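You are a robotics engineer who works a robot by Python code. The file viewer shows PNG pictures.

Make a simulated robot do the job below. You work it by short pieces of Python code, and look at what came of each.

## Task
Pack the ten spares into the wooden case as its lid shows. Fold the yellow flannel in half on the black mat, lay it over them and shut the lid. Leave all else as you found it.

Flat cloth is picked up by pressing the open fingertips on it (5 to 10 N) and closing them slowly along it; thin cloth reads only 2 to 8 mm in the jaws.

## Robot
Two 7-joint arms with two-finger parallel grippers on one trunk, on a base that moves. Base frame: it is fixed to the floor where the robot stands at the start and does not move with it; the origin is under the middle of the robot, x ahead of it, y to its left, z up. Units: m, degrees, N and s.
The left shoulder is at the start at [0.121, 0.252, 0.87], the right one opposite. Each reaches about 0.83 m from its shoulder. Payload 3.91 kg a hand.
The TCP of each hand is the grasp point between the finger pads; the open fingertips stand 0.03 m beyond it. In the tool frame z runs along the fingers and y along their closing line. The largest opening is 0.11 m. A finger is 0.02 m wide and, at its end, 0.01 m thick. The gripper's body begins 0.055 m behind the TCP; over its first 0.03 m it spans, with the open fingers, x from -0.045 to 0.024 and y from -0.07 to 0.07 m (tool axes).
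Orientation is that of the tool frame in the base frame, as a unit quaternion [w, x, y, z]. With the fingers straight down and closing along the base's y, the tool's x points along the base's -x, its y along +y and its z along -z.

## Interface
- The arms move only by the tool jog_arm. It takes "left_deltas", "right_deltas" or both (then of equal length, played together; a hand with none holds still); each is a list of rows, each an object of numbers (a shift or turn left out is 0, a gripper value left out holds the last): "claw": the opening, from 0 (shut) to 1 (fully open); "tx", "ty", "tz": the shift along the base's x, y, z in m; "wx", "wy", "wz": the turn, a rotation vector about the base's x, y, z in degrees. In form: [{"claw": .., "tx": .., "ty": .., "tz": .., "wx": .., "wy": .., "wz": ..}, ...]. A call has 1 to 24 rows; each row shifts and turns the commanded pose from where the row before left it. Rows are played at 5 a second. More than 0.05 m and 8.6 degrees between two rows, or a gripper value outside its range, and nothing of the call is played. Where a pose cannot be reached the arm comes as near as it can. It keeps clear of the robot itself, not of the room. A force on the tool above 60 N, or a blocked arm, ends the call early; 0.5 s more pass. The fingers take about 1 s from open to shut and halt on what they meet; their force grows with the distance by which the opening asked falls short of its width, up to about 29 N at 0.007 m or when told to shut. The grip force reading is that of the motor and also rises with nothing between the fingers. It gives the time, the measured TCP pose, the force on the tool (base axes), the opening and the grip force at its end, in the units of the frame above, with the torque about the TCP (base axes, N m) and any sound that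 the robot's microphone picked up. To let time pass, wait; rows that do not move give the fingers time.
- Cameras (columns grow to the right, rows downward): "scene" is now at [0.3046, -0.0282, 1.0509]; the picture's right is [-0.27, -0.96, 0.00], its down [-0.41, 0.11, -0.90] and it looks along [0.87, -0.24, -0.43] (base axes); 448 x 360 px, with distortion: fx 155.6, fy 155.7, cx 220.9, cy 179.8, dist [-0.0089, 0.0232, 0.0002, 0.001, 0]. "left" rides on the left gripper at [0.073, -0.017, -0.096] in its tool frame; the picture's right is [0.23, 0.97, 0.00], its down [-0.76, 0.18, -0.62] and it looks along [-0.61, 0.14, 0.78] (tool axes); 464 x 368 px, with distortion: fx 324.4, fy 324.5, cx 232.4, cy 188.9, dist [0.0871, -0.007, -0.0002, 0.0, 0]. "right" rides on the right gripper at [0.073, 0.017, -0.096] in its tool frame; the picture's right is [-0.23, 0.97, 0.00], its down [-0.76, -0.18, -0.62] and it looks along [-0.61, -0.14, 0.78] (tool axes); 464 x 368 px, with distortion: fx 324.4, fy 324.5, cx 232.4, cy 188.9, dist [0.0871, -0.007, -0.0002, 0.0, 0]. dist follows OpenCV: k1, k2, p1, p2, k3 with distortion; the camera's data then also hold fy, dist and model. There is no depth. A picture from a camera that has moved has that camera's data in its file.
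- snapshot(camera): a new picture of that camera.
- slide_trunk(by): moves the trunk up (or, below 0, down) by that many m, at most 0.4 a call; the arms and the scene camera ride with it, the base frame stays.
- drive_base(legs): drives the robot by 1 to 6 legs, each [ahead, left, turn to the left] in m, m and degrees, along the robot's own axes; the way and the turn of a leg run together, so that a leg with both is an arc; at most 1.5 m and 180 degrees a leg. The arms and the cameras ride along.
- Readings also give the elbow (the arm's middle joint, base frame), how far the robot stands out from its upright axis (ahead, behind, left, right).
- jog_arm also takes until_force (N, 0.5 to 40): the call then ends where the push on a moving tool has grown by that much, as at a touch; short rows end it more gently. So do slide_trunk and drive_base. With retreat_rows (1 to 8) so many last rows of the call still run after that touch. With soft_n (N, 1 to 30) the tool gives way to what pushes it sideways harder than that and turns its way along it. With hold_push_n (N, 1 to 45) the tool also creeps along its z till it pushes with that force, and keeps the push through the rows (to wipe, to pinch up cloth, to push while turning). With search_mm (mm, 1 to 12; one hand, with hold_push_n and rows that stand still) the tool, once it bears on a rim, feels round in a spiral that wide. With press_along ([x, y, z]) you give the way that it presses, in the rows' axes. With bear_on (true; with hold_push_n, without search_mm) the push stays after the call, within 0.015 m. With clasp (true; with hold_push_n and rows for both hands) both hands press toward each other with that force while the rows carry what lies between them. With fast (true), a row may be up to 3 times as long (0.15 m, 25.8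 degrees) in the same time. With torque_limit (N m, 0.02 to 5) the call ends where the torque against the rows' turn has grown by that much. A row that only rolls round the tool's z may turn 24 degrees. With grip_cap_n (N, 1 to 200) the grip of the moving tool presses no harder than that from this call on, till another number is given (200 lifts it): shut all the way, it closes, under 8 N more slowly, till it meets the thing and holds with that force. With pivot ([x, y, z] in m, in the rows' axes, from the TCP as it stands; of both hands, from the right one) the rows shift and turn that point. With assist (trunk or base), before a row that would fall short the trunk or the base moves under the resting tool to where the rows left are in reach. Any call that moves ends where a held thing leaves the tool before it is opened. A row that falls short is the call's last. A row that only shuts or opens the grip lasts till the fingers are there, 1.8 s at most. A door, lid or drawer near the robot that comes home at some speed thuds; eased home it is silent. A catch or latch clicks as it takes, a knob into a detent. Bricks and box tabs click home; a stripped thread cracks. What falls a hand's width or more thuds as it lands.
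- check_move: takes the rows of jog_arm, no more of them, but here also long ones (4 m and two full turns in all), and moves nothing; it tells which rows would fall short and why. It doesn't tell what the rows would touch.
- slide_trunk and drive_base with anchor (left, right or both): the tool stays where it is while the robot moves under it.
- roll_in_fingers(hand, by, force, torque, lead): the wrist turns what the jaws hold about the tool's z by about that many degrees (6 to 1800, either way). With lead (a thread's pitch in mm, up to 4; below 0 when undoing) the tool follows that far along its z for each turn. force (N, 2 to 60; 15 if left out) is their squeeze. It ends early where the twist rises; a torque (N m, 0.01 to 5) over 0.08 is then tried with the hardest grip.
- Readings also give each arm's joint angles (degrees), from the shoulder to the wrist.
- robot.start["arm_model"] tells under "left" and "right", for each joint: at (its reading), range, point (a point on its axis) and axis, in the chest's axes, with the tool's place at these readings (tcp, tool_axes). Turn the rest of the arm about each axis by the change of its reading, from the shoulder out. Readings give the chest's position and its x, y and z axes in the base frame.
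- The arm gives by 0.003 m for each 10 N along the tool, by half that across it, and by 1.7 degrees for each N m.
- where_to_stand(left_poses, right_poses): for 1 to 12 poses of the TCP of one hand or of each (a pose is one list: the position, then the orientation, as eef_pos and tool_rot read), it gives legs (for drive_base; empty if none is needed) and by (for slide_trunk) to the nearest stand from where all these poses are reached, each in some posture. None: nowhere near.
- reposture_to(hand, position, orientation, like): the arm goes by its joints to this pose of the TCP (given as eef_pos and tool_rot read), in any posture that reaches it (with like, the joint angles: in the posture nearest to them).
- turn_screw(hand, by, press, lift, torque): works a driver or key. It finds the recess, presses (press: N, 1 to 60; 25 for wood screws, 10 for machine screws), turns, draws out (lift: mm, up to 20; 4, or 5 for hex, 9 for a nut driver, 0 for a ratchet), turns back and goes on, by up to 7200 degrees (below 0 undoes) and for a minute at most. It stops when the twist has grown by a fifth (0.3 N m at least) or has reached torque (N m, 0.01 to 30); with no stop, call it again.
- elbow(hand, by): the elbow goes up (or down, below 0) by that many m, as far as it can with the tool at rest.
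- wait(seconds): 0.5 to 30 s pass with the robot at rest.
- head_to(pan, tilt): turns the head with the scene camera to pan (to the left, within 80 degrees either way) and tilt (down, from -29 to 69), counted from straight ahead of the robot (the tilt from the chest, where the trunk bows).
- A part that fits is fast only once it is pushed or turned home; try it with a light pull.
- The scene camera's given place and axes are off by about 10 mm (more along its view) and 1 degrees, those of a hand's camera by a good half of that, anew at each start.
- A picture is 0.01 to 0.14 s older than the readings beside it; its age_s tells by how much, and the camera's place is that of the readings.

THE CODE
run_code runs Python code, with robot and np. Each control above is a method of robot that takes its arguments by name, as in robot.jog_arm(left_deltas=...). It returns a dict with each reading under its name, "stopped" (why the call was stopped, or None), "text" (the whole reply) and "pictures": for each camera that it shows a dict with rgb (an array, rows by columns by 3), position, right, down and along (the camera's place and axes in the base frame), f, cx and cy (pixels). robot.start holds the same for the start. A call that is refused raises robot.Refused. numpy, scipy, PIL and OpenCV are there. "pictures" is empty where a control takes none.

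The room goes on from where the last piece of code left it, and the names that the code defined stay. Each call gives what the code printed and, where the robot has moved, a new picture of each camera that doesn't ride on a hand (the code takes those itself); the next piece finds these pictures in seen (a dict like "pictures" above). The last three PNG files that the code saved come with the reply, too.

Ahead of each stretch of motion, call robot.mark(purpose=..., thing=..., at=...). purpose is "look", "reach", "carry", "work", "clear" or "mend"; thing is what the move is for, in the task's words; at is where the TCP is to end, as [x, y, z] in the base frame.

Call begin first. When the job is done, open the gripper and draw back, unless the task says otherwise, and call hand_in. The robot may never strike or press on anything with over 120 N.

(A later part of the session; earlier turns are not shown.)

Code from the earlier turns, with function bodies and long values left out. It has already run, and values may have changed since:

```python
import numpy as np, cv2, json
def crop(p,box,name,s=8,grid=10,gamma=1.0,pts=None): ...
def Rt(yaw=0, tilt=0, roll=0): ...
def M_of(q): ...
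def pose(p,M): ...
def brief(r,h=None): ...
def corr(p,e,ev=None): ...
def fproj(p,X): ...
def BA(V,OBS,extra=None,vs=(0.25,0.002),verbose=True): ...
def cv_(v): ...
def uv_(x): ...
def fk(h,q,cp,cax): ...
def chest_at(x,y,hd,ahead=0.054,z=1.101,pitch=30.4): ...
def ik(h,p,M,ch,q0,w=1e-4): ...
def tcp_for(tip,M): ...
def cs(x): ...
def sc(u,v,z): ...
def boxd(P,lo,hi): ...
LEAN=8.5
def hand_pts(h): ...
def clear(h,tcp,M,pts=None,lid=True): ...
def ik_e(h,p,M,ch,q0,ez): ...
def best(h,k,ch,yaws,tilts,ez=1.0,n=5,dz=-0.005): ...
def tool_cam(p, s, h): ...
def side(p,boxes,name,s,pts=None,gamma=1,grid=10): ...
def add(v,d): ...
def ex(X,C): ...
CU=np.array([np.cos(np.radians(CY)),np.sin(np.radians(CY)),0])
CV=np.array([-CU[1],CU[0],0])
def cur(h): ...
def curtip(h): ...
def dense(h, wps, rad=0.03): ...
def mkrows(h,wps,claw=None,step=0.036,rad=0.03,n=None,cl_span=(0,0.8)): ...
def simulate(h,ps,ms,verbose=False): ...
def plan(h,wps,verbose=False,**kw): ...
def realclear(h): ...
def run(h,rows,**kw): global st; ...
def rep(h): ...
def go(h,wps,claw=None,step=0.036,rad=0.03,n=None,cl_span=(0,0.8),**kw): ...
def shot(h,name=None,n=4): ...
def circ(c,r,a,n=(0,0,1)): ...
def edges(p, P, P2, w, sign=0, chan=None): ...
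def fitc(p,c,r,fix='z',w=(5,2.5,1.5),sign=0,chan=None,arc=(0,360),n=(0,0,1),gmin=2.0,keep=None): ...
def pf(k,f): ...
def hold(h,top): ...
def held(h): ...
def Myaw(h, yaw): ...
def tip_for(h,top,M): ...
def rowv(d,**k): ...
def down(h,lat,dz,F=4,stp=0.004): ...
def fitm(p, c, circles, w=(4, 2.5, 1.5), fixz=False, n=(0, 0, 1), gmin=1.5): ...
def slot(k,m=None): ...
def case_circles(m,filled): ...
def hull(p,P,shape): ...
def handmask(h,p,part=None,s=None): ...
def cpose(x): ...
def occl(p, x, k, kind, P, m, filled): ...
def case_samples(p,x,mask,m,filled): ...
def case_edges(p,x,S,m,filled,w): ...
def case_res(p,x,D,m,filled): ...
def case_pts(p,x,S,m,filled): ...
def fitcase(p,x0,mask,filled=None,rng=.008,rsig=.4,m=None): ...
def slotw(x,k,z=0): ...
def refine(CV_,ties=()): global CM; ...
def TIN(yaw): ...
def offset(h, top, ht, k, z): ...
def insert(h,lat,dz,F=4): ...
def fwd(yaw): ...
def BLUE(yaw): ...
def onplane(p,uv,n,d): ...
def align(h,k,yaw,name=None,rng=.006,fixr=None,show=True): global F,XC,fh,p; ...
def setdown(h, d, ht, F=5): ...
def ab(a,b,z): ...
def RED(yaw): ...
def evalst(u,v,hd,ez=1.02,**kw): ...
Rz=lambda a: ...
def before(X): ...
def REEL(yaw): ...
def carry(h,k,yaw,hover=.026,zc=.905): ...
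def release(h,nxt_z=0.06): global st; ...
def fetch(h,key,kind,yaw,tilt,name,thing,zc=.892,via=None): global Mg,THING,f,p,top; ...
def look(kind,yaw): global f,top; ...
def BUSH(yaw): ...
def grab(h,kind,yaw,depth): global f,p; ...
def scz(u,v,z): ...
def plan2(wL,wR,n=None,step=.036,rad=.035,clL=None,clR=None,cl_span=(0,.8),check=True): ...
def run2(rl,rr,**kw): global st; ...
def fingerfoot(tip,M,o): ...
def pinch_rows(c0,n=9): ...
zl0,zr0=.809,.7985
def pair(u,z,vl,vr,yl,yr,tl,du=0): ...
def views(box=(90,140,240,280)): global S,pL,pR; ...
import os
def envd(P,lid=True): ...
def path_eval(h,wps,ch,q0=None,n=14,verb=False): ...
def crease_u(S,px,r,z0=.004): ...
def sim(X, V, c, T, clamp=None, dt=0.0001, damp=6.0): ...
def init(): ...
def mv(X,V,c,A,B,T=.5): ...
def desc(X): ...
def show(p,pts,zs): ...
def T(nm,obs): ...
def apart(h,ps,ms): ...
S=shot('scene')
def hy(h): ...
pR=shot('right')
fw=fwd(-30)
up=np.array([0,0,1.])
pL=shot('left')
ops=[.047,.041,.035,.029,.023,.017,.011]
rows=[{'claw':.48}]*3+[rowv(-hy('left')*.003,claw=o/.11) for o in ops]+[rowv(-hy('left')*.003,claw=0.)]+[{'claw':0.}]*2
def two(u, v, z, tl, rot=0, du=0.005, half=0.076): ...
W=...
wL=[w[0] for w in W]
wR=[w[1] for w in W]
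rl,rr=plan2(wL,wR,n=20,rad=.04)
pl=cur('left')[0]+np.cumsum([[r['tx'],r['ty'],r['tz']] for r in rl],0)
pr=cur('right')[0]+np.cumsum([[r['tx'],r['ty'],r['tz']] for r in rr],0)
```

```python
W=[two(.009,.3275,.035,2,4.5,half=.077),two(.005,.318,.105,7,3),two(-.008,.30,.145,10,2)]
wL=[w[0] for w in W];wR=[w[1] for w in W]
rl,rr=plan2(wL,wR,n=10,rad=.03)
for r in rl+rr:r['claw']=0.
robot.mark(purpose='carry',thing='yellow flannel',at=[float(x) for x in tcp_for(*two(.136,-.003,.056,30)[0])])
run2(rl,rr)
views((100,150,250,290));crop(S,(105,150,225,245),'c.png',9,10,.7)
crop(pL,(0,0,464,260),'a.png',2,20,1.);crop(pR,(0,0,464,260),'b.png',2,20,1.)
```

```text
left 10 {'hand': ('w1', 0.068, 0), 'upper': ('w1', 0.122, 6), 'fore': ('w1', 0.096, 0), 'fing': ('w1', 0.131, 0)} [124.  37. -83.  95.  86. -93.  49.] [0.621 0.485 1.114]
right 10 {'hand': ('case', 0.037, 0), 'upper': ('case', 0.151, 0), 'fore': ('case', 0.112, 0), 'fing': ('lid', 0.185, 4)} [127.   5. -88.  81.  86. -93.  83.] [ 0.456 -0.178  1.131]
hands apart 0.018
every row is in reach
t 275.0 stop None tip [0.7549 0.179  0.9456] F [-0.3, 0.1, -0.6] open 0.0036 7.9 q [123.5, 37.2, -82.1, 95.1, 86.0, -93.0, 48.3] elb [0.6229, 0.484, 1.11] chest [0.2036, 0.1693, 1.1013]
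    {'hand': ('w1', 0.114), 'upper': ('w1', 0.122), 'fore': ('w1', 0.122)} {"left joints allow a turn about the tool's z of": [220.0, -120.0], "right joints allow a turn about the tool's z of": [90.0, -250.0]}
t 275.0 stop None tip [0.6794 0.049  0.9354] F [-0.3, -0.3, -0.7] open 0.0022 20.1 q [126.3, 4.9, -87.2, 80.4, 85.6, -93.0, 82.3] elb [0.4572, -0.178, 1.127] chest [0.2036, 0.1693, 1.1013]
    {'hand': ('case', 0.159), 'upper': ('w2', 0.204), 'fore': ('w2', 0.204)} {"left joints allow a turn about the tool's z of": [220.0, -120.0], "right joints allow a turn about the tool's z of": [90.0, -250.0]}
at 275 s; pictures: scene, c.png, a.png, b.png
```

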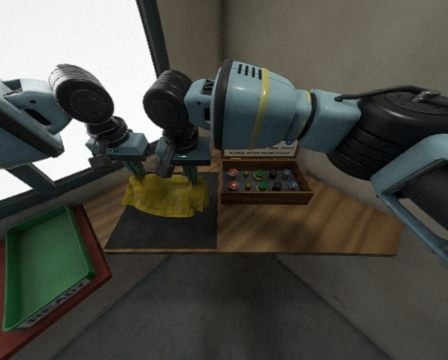

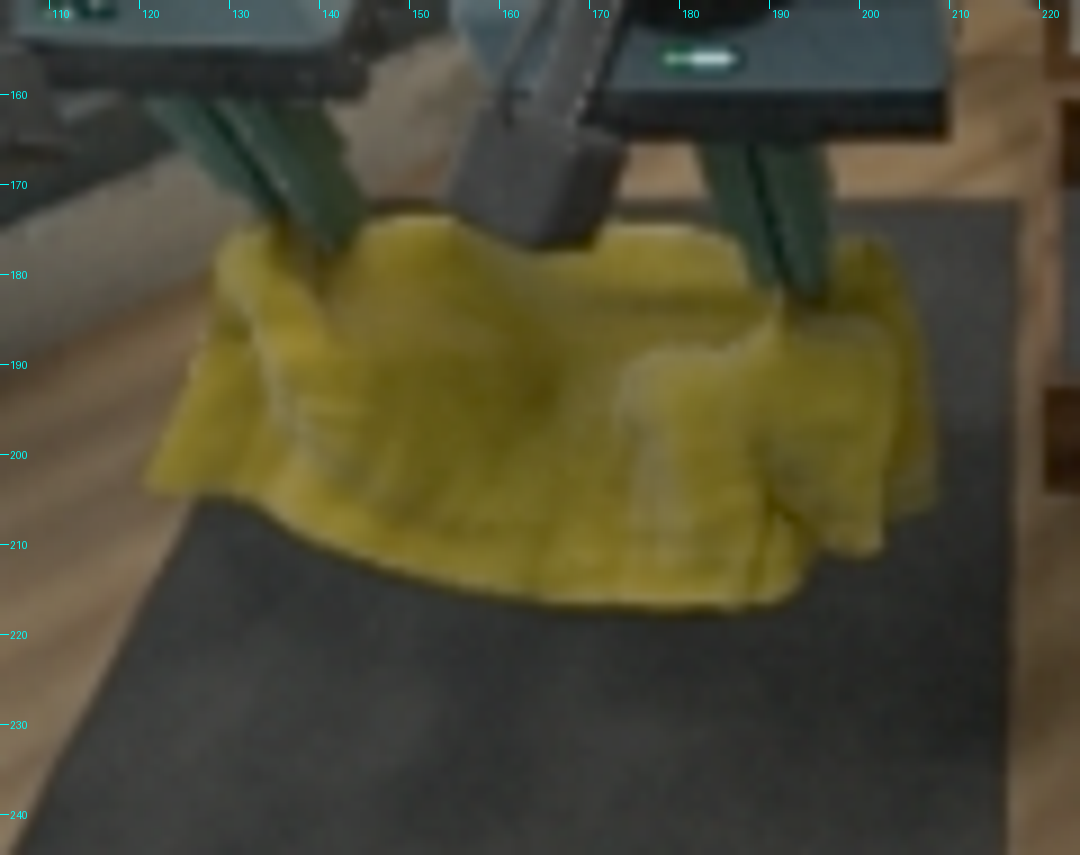

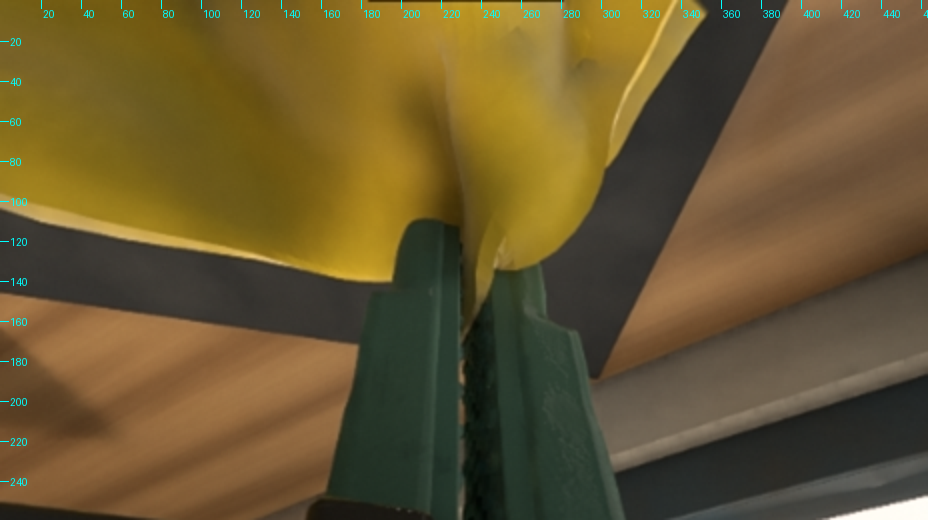

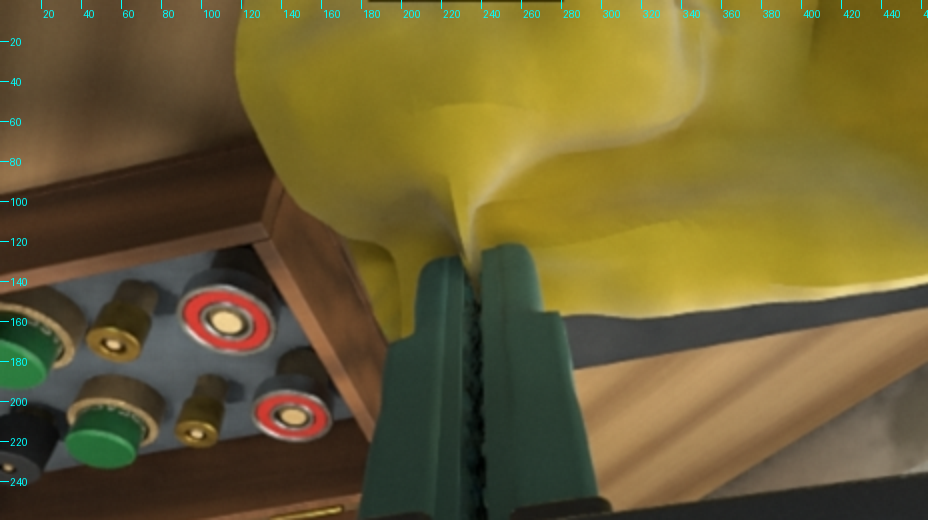

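```python
W=[two(-.035,.22,.158,12,1),two(-.04,.05,.158,14),two(-.025,-.003,.152,16),two(.0,-.003,.142,18)]
wL=[w[0] for w in W];wR=[w[1] for w in W]
rl,rr=plan2(wL,wR,n=16,rad=.035)
for r in rl+rr:r['claw']=0.
robot.mark(purpose='carry',thing='yellow flannel',at=[float(x) for x in tcp_for(*two(.136,-.003,.056,30)[0])])
run2(rl,rr);print(cs(curtip('left')),cs(curtip('right')))
views((100,150,250,290));crop(S,(205,140,335,235),'c.png',8,10,.7)
crop(pL,(0,0,464,300),'a.png',2,20,1.);crop(pR,(0,0,464,300),'b.png',2,20,1.)
```

```text
left 16 {'hand': ('w1', 0.114, 0), 'upper': ('w1', 0.122, 0), 'fore': ('w1', 0.122, 0), 'fing': ('w1', 0.167, 0)} [126.  -6. -86.  73.  78. -89.  72.] [0.587 0.238 1.127]
right 16 {'hand': ('w2', 0.134, 16), 'upper': ('w2', 0.078, 14), 'fore': ('w2', 0.078, 14), 'fing': ('lid', 0.177, 16)} [125.  57. -86. 117.  79. -89.  66.] [ 0.256 -0.389  1.11 ]
hands apart 0.017
every row is in reach
t 278.8 stop None tip [ 0.6352 -0.0981  0.9451] F [-0.4, 0.2, -0.3] open 0.0036 8.0 q [125.9, -6.2, -85.9, 73.3, 77.2, -89.2, 72.6] elb [0.5879, 0.2392, 1.126] chest [0.2034, 0.1694, 1.1021]
    {'hand': ('case', 0.16), 'upper': ('tray', 0.209), 'fore': ('tray', 0.217)} {"left joints allow a turn about the tool's z of": [240.0, -100.0], "right joints allow a turn about the tool's z of": [110.0, -240.0]}
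t 278.8 stop None tip [ 0.5634 -0.2324  0.9348] F [-0.3, -0.4, -0.4] open 0.0022 20.6 q [124.4, 56.8, -85.6, 117.2, 78.9, -88.4, 66.1] elb [0.255, -0.3891, 1.109] chest [0.2034, 0.1694, 1.1021]
    {'hand': ('w2', 0.134), 'upper': ('w2', 0.078), 'fore': ('w2', 0.078)} {"left joints allow a turn about the tool's z of": [240.0, -100.0], "right joints allow a turn about the tool's z of": [110.0, -240.0]}
[[0.0048 0.0724 0.1421]] [[-0.005  -0.0795  0.1318]]
at 279 s; pictures: scene, c.png, a.png, b.png
```

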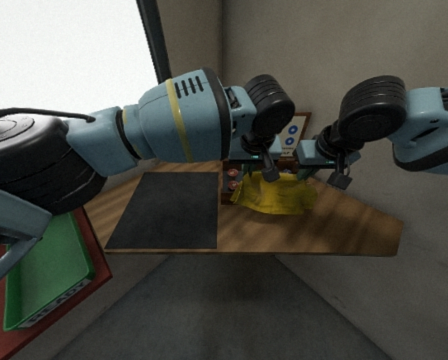

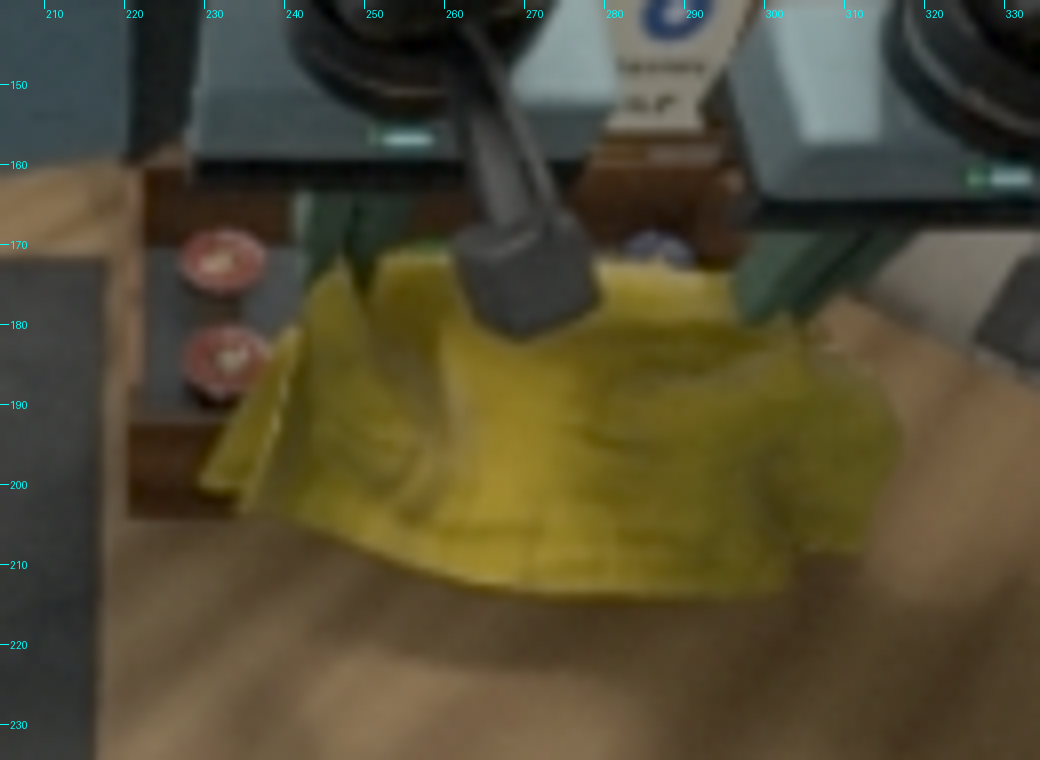

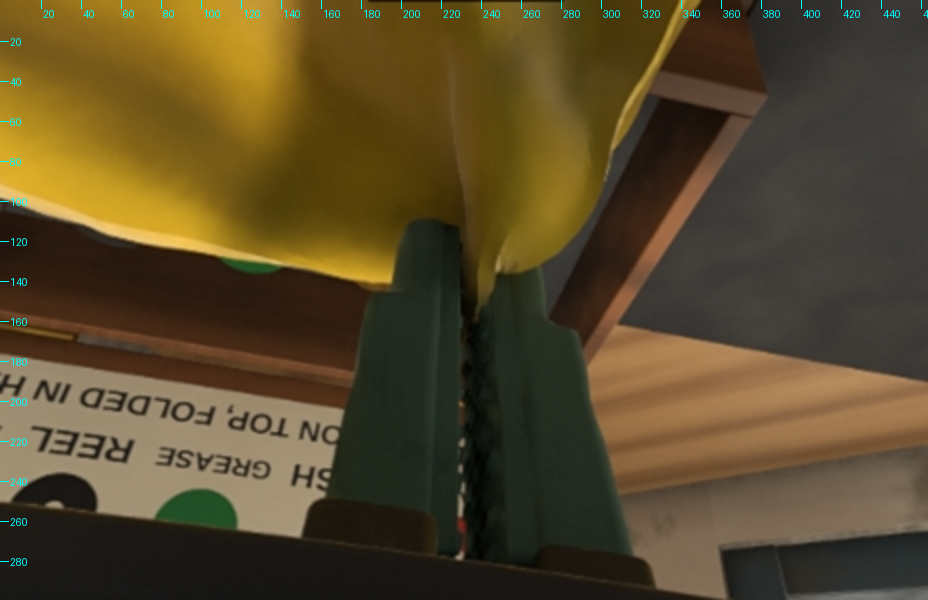

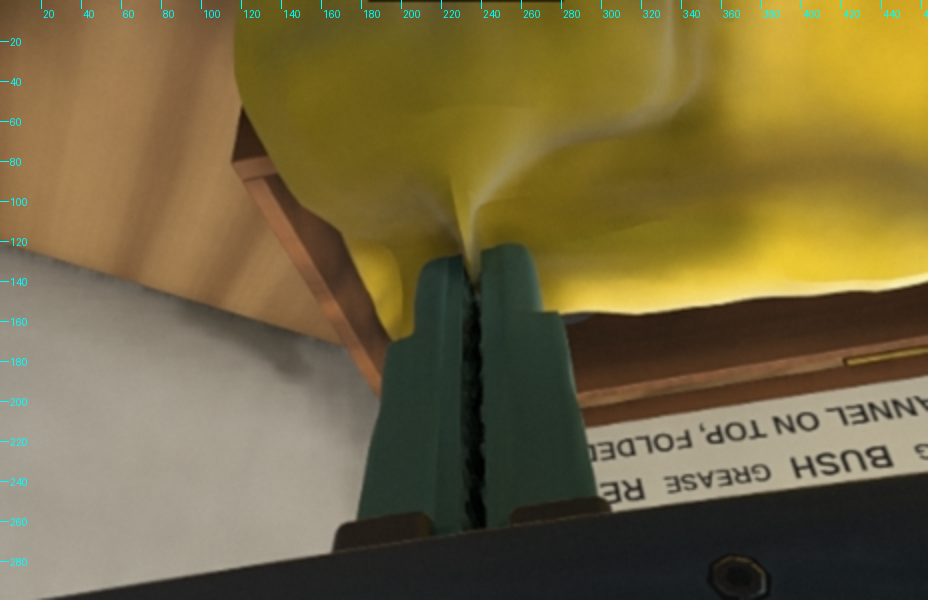

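```python
show(pL,[('rimFL',(383,46)),('rimFLin',(362,58))],(.864,))
show(pR,[('rimFR',(115,80)),('rimFRin',(131,88))],(.855,))
show(S,[('redB',(232.3,171.8)),('redF',(232.5,184)),('blueB',(286.5,171.5))],(.8486,))
W=[two(.045,-.003,.112,22),two(.10,-.003,.082,27),two(.128,-.003,.068,30)]
wL=[w[0] for w in W];wR=[w[1] for w in W]
rl,rr=plan2(wL,wR,n=12,rad=.035)
for r in rl+rr:r['claw']=0.
```

```text
rimFL [(-0.0, 0.15)]
rimFLin [(0.008, 0.143)]
rimFR [(0.005, -0.154)]
rimFRin [(0.012, -0.147)]
redB [(0.116, 0.105)]
redF [(0.052, 0.107)]
blueB [(0.117, -0.101)]
left 12 {'hand': ('case', 0.054, 12), 'upper': ('tab', 0.19, 12), 'fore': ('lid', 0.121, 12), 'fing': ('lid', 0.032, 12)} [118. -17. -93.  42.  66. -69.  57.] [0.554 0.188 1.079]
right 12 {'hand': ('case', 0.046, 12), 'upper': ('w2', 0.078, 0), 'fore': ('w2', 0.078, 0), 'fing': ('lid', 0.04, 12)} [116.  48. -90.  97.  61. -70.  60.] [ 0.3   -0.369  1.072]
hands apart 0.018
left hand would fall short: row 11 (row 11: the arm would meet the robot's body; short by 0.006 m and 1.0 degrees; no clear posture reaches the last pose from here; it does with the base 0.1 m ahead and 0.0 to the left; it does with the tool turned by [-6.0, -14.0, 0.0] degrees about the base axes; with assist the robot looks for a place from which the rows are in reach)
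at 279 s; pictures: scene
```

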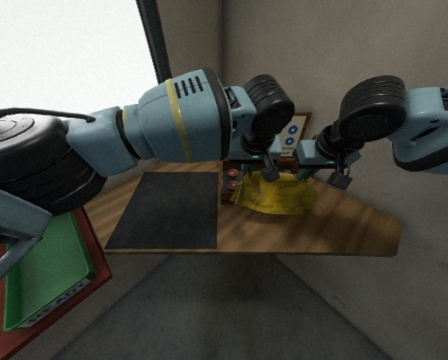

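```python
for tl in(34,38,42):
    W=[two(.045,-.003,.112,tl-10),two(.10,-.003,.082,tl-3),two(.130,-.003,.068,tl),two(.139,-.003,.058,tl)]
    wL=[w[0] for w in W];wR=[w[1] for w in W]
    print('tilt',tl);rl,rr=plan2(wL,wR,n=14,rad=.025)
```

```text
tilt 34
left 14 {'hand': ('case', 0.034, 14), 'upper': ('tab', 0.182, 14), 'fore': ('lid', 0.121, 14), 'fing': ('lid', 0.02, 14)} [117. -17. -95.  42.  62. -65.  60.] [0.554 0.189 1.071]
right 14 {'hand': ('case', 0.025, 14), 'upper': ('w2', 0.078, 0), 'fore': ('w2', 0.078, 0), 'fing': ('lid', 0.03, 14)} [114.  48. -91.  97.  55. -66.  62.] [ 0.299 -0.368  1.064]
hands apart 0.018
left hand would fall short: row 13 (row 13: the arm would meet the robot's body; short by 0.004 m and 0.0 degrees; the last pose is in reach with the trunk moved by -0.05 m; with assist the robot looks for a place from which the rows are in reach)
tilt 38
left 14 {'hand': ('case', 0.024, 14), 'upper': ('tab', 0.181, 14), 'fore': ('case', 0.115, 14), 'fing': ('lid', 0.02, 14)} [117. -14. -97.  48.  57. -64.  66.] [0.562 0.199 1.07 ]
right 14 {'hand': ('case', 0.016, 14), 'upper': ('w2', 0.078, 0), 'fore': ('w2', 0.078, 0), 'fing': ('lid', 0.031, 14)} [113.  50. -92. 100.  50. -65.  66.] [ 0.292 -0.372  1.061]
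hands apart 0.018
every row is in reach
tilt 42
left 14 {'hand': ('case', 0.014, 14), 'upper': ('tray', 0.177, 14), 'fore': ('case', 0.106, 14), 'fing': ('lid', 0.021, 14)} [117. -13. -99.  53.  52. -63.  72.] [0.568 0.206 1.069]
right 14 {'hand': ('case', 0.008, 14), 'upper': ('w2', 0.078, 0), 'fore': ('w2', 0.078, 0), 'fing': ('lid', 0.031, 14)} [112.  51. -92. 102.  44. -63.  70.] [ 0.286 -0.374  1.057]
hands apart 0.018
every row is in reach
at 279 s; pictures: scene
```

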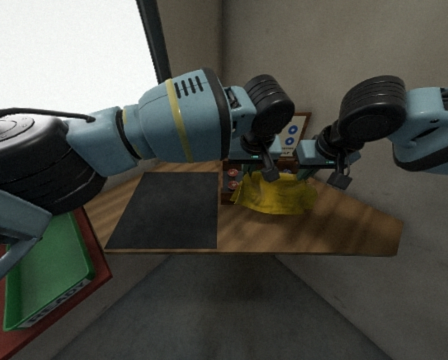

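```python
def two2(u,v,z,tlL,tlR):
    return two(u,v,z,tlL,du=.003)[0],two(u,v,z,tlR,du=.003)[1]
W=[two2(.045,-.002,.112,27,25),two2(.10,-.001,.082,35,31),two2(.134,-.001,.064,38,33)]
wL=[w[0] for w in W];wR=[w[1] for w in W]
rl,rr=plan2(wL,wR,n=14,rad=.03)
for r in rl+rr:r['claw']=0.
robot.mark(purpose='carry',thing='yellow flannel',at=[float(x) for x in tcp_for(*wL[-1])])
run2(rl,rr);print(cs(curtip('left')),cs(curtip('right')))
views((100,150,250,290));crop(S,(205,135,335,220),'c.png',8,10,.7)
crop(pL,(0,0,464,300),'a.png',2,20,1.);crop(pR,(0,0,464,300),'b.png',2,20,1.)
```

```text
left 14 {'hand': ('case', 0.03, 14), 'upper': ('tray', 0.181, 14), 'fore': ('case', 0.121, 14), 'fing': ('lid', 0.028, 14)} [118. -13. -97.  52.  57. -66.  68.] [0.568 0.206 1.075]
right 14 {'hand': ('case', 0.034, 14), 'upper': ('w2', 0.078, 0), 'fore': ('w2', 0.078, 0), 'fing': ('lid', 0.033, 14)} [115.  48. -91.  97.  57. -68.  61.] [ 0.3   -0.368  1.068]
hands apart 0.014
every row is in reach
t 282.3 stop None tip [ 0.7575 -0.1498  0.8663] F [-0.3, 0.6, -0.2] open 0.0036 7.1 q [117.1, -12.7, -96.3, 52.0, 56.0, -65.8, 67.4] elb [0.568, 0.2069, 1.073] chest [0.2033, 0.1694, 1.1036]
    {'hand': ('case', 0.03), 'upper': ('tray', 0.18), 'fore': ('case', 0.121)} {"left joints allow a turn about the tool's z of": [110.0, -120.0], "right joints allow a turn about the tool's z of": [120.0, -250.0]}
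t 282.3 stop None tip [ 0.6889 -0.2862  0.859 ] F [-0.4, -0.9, -1.0] open 0.0022 20.3 q [114.9, 48.1, -91.1, 96.7, 57.2, -67.6, 61.3] elb [0.3011, -0.3681, 1.07] chest [0.2033, 0.1694, 1.1036]
    {'hand': ('case', 0.035), 'upper': ('w2', 0.082), 'fore': ('w2', 0.082)} {"left joints allow a turn about the tool's z of": [110.0, -120.0], "right joints allow a turn about the tool's z of": [120.0, -250.0]}
[[0.1376 0.0759 0.0633]] [[ 0.1314 -0.0767  0.056 ]]
at 282 s; pictures: scene, c.png, a.png, b.png
```

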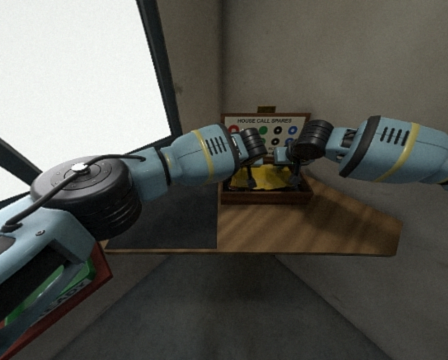

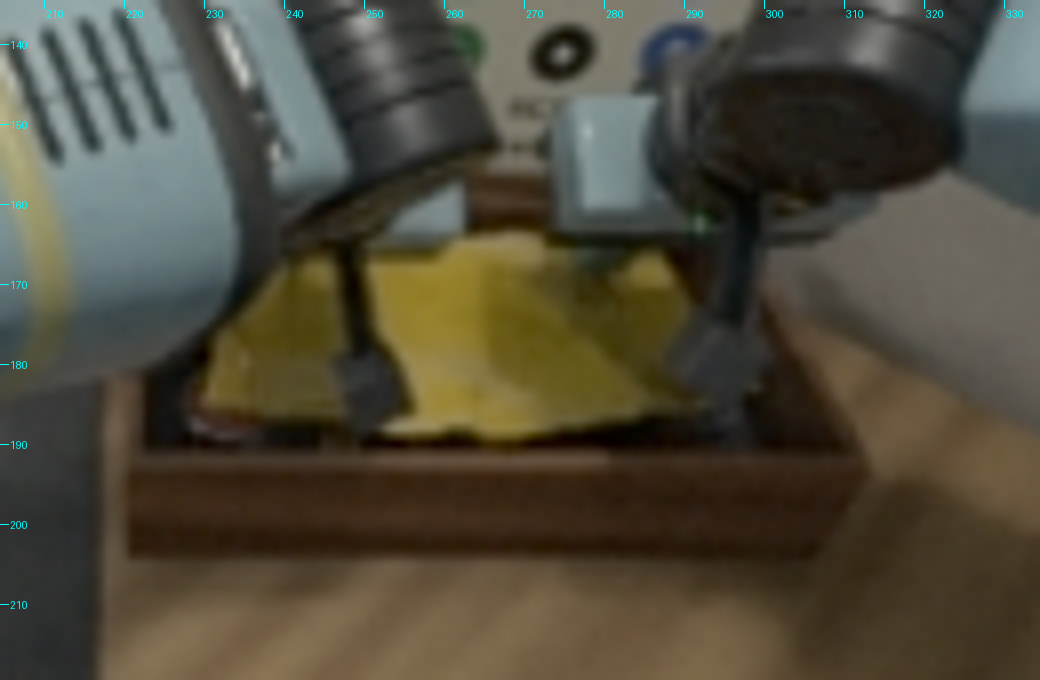

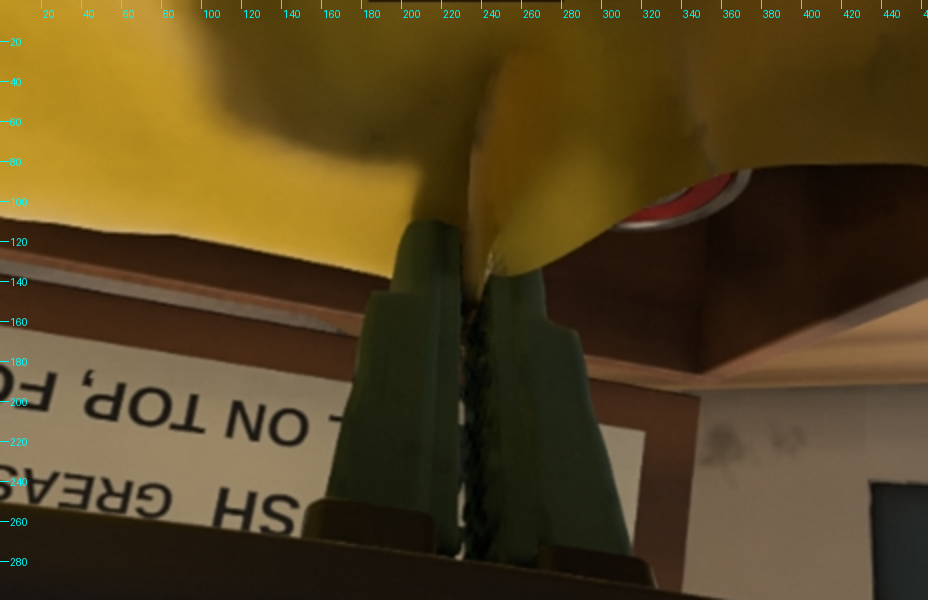

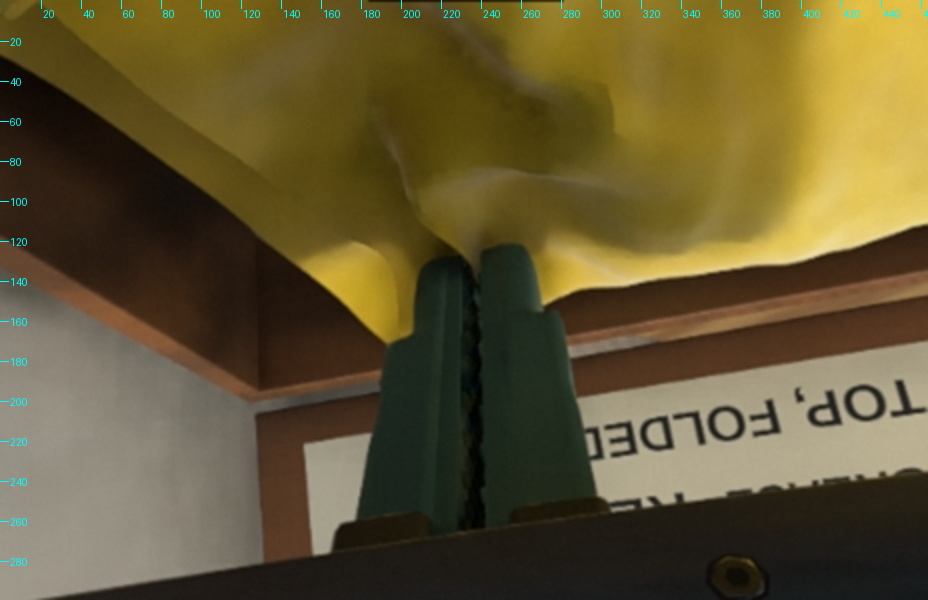

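```python
show(S,[('FL',(229.5,185.5)),('f',(245,187)),('f',(266,189.3)),('f',(285,187)),('FR',(299,183.5)),('crease',(265,163.5)),('BR',(287,166)),('bearing front',(232.5,189.2)),('bearing left',(227.5,186))],(.849,.856,.864))
show(pL,[('side',(310,113)),('side',(365,83)),('side',(460,81)),('bearing',(375,84)),('crease',(100,117))],(.85,.856,.862))
show(pR,[('BR',(197,172)),('side',(100,95)),('side',(0,27)),('crease',(400,130))],(.841,.848,.855))
```

```text
FL [(0.046, 0.117), (0.04, 0.118), (0.032, 0.118)]
f [(0.039, 0.064), (0.033, 0.065), (0.025, 0.067)]
f [(0.029, -0.006), (0.022, -0.004), (0.015, -0.001)]
f [(0.039, -0.074), (0.033, -0.07), (0.025, -0.066)]
FR [(0.056, -0.127), (0.049, -0.123), (0.042, -0.117)]
crease [(0.167, -0.03), (0.158, -0.027), (0.148, -0.023)]
BR [(0.151, -0.113), (0.143, -0.109), (0.133, -0.104)]
bearing front [(0.029, 0.108), (0.023, 0.108), (0.016, 0.109)]
bearing left [(0.044, 0.124), (0.037, 0.125), (0.03, 0.125)]
side [(0.136, 0.107), (0.126, 0.103), (0.116, 0.099)]
side [(0.11, 0.115), (0.102, 0.111), (0.094, 0.106)]
side [(0.1, 0.141), (0.093, 0.134), (0.086, 0.127)]
bearing [(0.11, 0.119), (0.102, 0.114), (0.094, 0.109)]
crease [(0.185, 0.014), (0.171, 0.018), (0.156, 0.022)]
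BR [(0.195, -0.113), (0.179, -0.109), (0.163, -0.105)]
side [(0.104, -0.126), (0.095, -0.121), (0.087, -0.116)]
side [(0.069, -0.135), (0.063, -0.129), (0.058, -0.123)]
crease [(0.188, 0.011), (0.173, 0.005), (0.157, -0.001)]
at 282 s; pictures: none, as the robot has not moved
```

```python
W=[two2(.127,.0,.056,38,33)]
wL=[w[0] for w in W];wR=[w[1] for w in W]
rl,rr=plan2(wL,wR,n=3)
for r in rl+rr:r['claw']=0.
robot.mark(purpose='carry',thing='yellow flannel',at=[float(x) for x in tcp_for(*wL[-1])])
run2(rl,rr);print(cs(curtip('left')),cs(curtip('right')))
rows=[rowv(CV*.004,claw=.08),rowv(CV*.004,claw=.15)]+[rowv(CV*a,claw=.15) for a in(.006,.007,.007,.005)]
print(robot.check_move(left_deltas=rows)['text'])
robot.mark(purpose='work',thing='yellow flannel',at=[float(x) for x in cur('left')[0]+CV*.033])
st=robot.jog_arm(left_deltas=rows,until_force=5);rep('left');rep('right');print(cs(curtip('left')))
views((100,150,250,290));crop(S,(205,135,335,220),'c.png',8,10,.7)
crop(pL,(0,0,464,300),'a.png',2,20,.9);crop(pR,(0,0,464,300),'b.png',2,20,.9)
```

```text
left 3 {'hand': ('case', 0.024, 3), 'upper': ('tray', 0.176, 3), 'fore': ('case', 0.113, 3), 'fing': ('lid', 0.027, 0)} [117. -12. -97.  55.  55. -66.  70.] [0.571 0.212 1.07 ]
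right 3 {'hand': ('case', 0.028, 3), 'upper': ('w2', 0.081, 2), 'fore': ('w2', 0.081, 2), 'fing': ('lid', 0.032, 0)} [114.  49. -91.  98.  56. -67.  63.] [ 0.297 -0.369  1.066]
hands apart 0.014
every row is in reach
t 283.2 stop None tip [ 0.7509 -0.1473  0.8595] F [0.1, 0.4, -0.1] open 0.0036 7.3 q [117.8, -12.2, -98.7, 54.4, 56.6, -65.7, 70.6] elb [0.57, 0.2091, 1.0741] chest [0.2032, 0.1694, 1.1025]
    {'hand': ('case', 0.024), 'upper': ('tray', 0.18), 'fore': ('case', 0.114)} {"left joints allow a turn about the tool's z of": [130.0, -120.0], "right joints allow a turn about the tool's z of": [190.0, -250.0]}
t 283.2 stop None tip [ 0.6829 -0.2824  0.8489] F [-0.1, -1.0, 1.5] open 0.0022 20.2 q [113.9, 48.6, -91.3, 98.3, 55.8, -67.4, 62.8] elb [0.298, -0.3689, 1.0648] chest [0.2032, 0.1694, 1.1025]
    {'hand': ('case', 0.027), 'upper': ('w2', 0.082), 'fore': ('w2', 0.082)} {"left joints allow a turn about the tool's z of": [130.0, -120.0], "right joints allow a turn about the tool's z of": [190.0, -250.0]}
[[0.1305 0.0754 0.0565]] [[ 0.1245 -0.0757  0.0459]]
every row is in reach
t 285.0 stop None tip [ 0.7643 -0.1159  0.8599] F [-0.4, -0.3, 0.8] open 0.0166 0.3 q [118.1, -5.6, -98.3, 62.3, 55.3, -66.3, 71.9] elb [0.5909, 0.242, 1.0749] chest [0.2031, 0.1696, 1.1025]
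    {'hand': ('case', 0.025), 'upper': ('tray', 0.168), 'fore': ('case', 0.114)} {"left joints allow a turn about the tool's z of": [250.0, -130.0]}
t 285.0 stop None tip [ 0.6829 -0.2819  0.8488] F [0.0, -0.4, 1.2] open 0.0022 19.9 q [113.9, 48.6, -91.3, 98.3, 55.9, -67.4, 62.7] elb [0.298, -0.3689, 1.0648] chest [0.2031, 0.1696, 1.1025]
    {'hand': ('case', 0.027), 'upper': ('w2', 0.082), 'fore': ('w2', 0.082)} {"left joints allow a turn about the tool's z of": [250.0, -130.0]}
[[0.1297 0.1096 0.0569]]
at 285 s; pictures: scene, c.png, a.png, b.png
```

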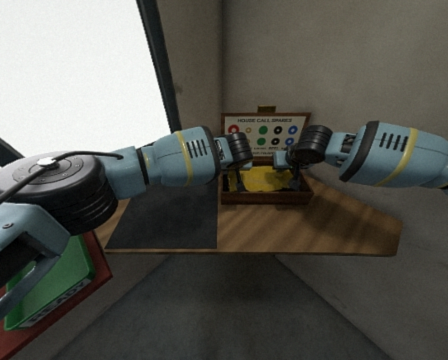

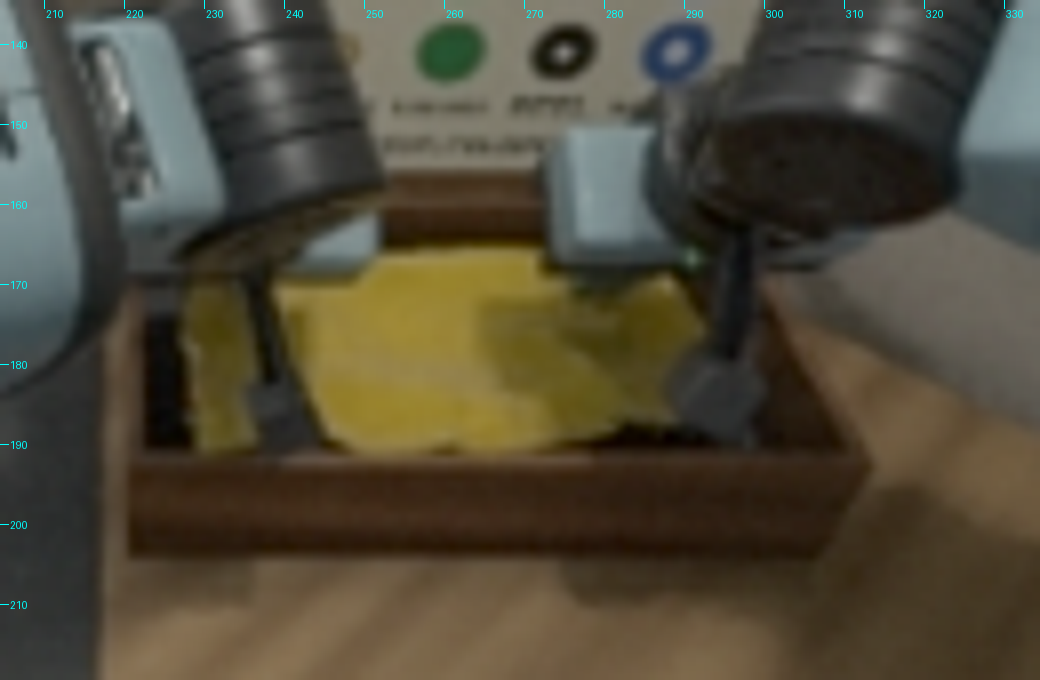

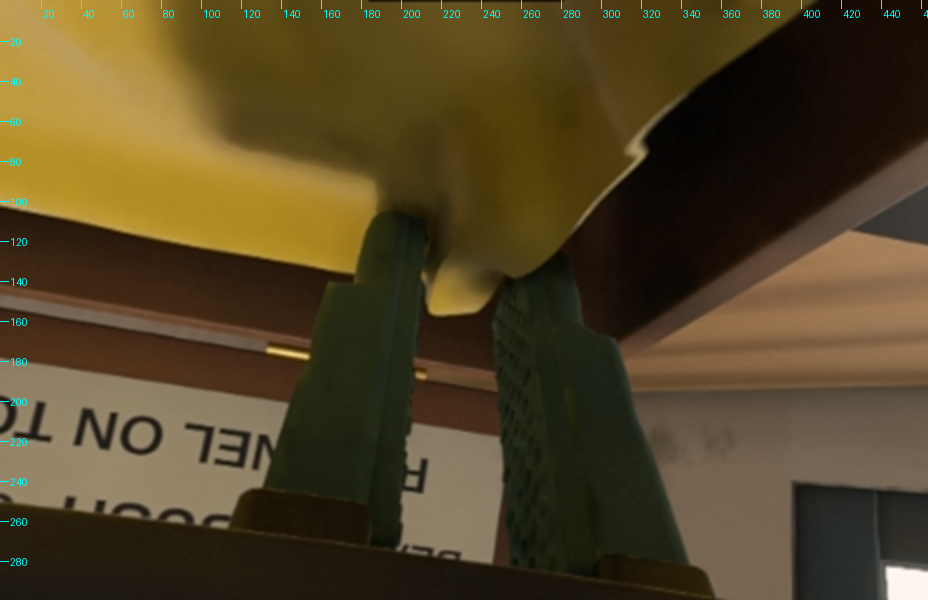

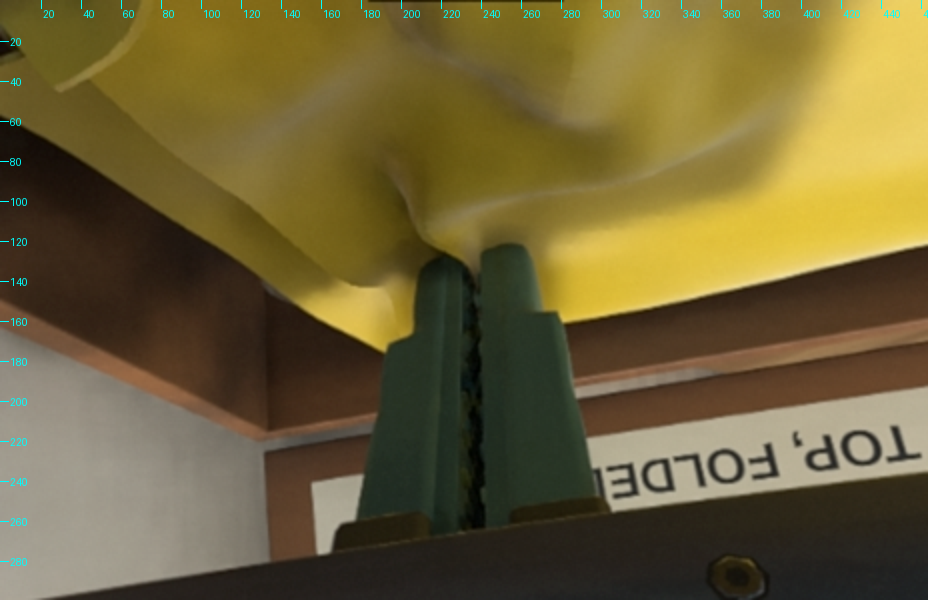

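```python
rows=[rowv(-CV*.0035+np.array([0,0,.0002]),claw=o/.11) for o in(.009,.016,.023,.030)]
robot.mark(purpose='clear',thing='yellow flannel',at=[float(x) for x in cur('right')[0]-CV*.014])
st=robot.jog_arm(right_deltas=rows);rep('right')
tL,ML=curtip('left'),cur('left')[1];tR,MR=curtip('right'),cur('right')[1]
wL=[(tL+np.array([0,0,.035])-CU*.004,ML),(scz(.09,.14,.803+.14),Rt(-25,32)),(scz(.0,.29,.803+.16),Rt(-24,18))]
wR=[(tR+np.array([0,0,.035])-CU*.004,MR),(scz(.09,-.085,.7935+.13),Rt(-24,24)),(scz(.05,-.06,.7935+.19),Rt(-24,6))]
rl,rr=plan2(wL,wR,n=12,rad=.025,clL=.3,clR=.36,cl_span=(.3,.9))
robot.mark(purpose='clear',thing='yellow flannel',at=[float(x) for x in tcp_for(*wR[-1])])
run2(rl,rr)
views((100,150,250,290));crop(S,(205,135,335,220),'c.png',8,10,.7)
crop(pL,(0,0,464,300),'a.png',2,20,.9);crop(pR,(0,0,464,300),'b.png',2,20,.9)
```

```text
t 286.4 stop None tip [ 0.6762 -0.2948  0.8502] F [-0.2, -0.3, -0.3] open 0.0299 0.2 q [115.0, 50.5, -92.5, 98.8, 56.7, -66.3, 62.3] elb [0.2891, -0.3739, 1.069] chest [0.2032, 0.1694, 1.1021]
    {'hand': ('case', 0.028), 'upper': ('w2', 0.08), 'fore': ('w2', 0.08)} {"right joints allow a turn about the tool's z of": [120.0, -250.0]}
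left 12 {'hand': ('case', 0.025, 0), 'upper': ('w1', 0.134, 12), 'fore': ('case', 0.113, 0), 'fing': ('lid', 0.035, 0)} [129.  29. -87. 100.  82. -88.  65.] [0.628 0.435 1.139]
right 12 {'hand': ('case', 0.028, 0), 'upper': ('w2', 0.079, 2), 'fore': ('w2', 0.079, 2), 'fing': ('lid', 0.041, 0)} [130.  43. -85.  90.  92. -98.  53.] [ 0.325 -0.351  1.138]
hands apart 0.059
every row is in reach
t 289.3 stop None tip [0.7211 0.1015 0.9632] F [-0.1, 0.1, -0.2] open 0.0331 0.1 q [128.1, 28.4, -87.0, 99.4, 81.8, -88.1, 65.0] elb [0.6282, 0.4339, 1.1389] chest [0.2031, 0.1693, 1.1047]
    {'hand': ('w1', 0.184), 'upper': ('w1', 0.134), 'fore': ('w1', 0.134)} {"left joints allow a turn about the tool's z of": [230.0, -110.0], "right joints allow a turn about the tool's z of": [120.0, -220.0]}
t 289.3 stop None tip [ 0.6222 -0.2379  0.9833] F [-0.3, 0.1, -0.4] open 0.0407 0.1 q [128.9, 42.9, -84.6, 89.6, 91.9, -97.4, 52.6] elb [0.3241, -0.3511, 1.1381] chest [0.2031, 0.1693, 1.1047]
    {'hand': ('w2', 0.094), 'upper': ('w2', 0.089), 'fore': ('w2', 0.089)} {"left joints allow a turn about the tool's z of": [230.0, -110.0], "right joints allow a turn about the tool's z of": [120.0, -220.0]}
at 289 s; pictures: scene, c.png, a.png, b.png
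```

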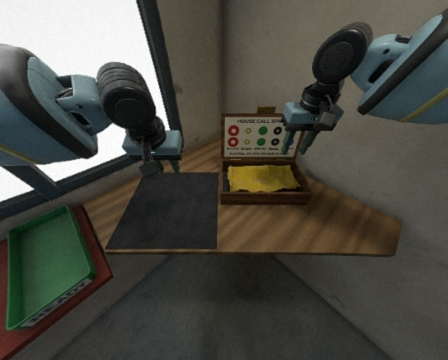

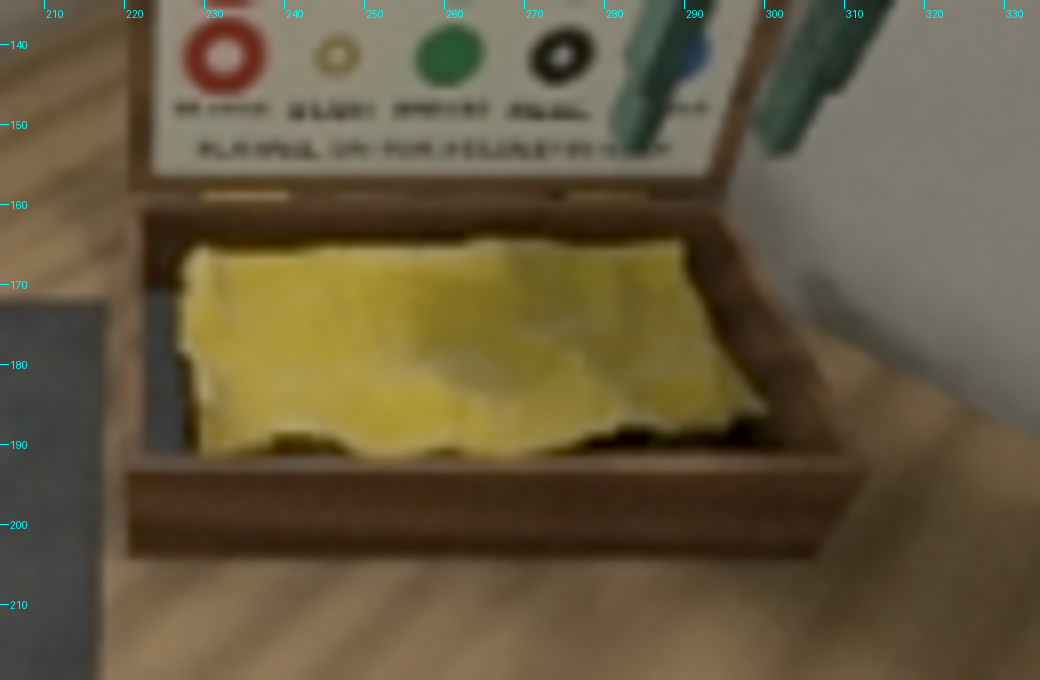

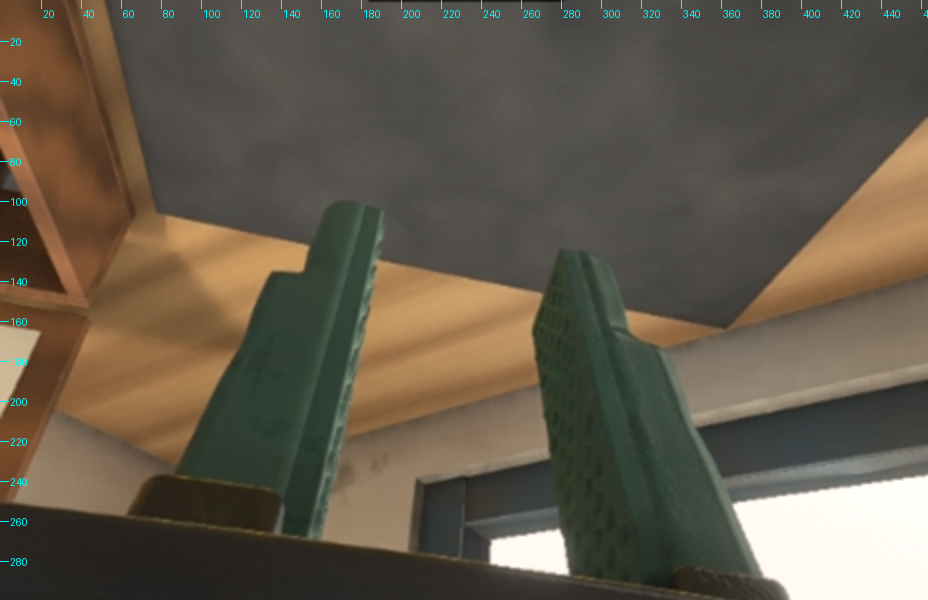

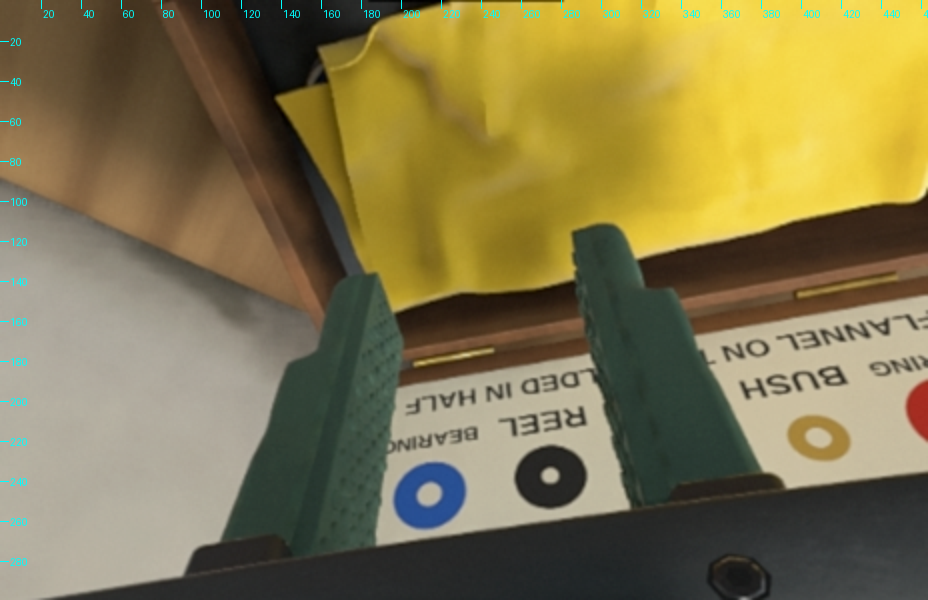

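```python
show(pR,[('botFR',(137,48)),('topFR',(158,23)),('ear',(192,3)),('side',(178,125)),('BR',(197,154)),('crease',(330,126)),('BL',(460,98)),('bearing rim',(153,38))],(.84,.846,.852))
show(S,[('FL',(229.3,191)),('L',(227,178)),('BL',(228,165.5)),('BR',(289.5,164.7)),('FRb',(300,186)),('FRt',(295,188.3)),('f',(283,187.5)),('f',(242,188.5))],(.85,.857,.864))
crop(S,(210,95,320,170),'c.png',10,10,.8)
crop(pR,(100,0,300,170),'b.png',5,20,.7);os.remove('a.png')
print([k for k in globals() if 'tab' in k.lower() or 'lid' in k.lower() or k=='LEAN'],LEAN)
```

```text
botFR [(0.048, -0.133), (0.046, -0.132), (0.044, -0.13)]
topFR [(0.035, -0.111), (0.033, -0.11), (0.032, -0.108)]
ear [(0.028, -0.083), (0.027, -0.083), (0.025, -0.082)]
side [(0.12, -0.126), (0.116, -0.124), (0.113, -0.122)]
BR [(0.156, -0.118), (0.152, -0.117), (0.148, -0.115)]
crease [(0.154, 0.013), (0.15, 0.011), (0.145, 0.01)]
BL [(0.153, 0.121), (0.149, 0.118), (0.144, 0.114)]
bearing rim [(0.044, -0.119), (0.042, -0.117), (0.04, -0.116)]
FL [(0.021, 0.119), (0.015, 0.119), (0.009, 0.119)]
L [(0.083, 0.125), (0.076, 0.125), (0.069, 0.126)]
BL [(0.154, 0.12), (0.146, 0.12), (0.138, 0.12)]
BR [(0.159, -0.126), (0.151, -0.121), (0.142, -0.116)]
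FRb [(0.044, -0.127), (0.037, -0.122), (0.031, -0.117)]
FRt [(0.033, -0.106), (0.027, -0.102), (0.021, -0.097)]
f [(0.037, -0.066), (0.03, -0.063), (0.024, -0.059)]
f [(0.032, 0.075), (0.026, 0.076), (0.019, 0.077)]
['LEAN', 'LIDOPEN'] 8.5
at 289 s; pictures: c.png, b.png
```

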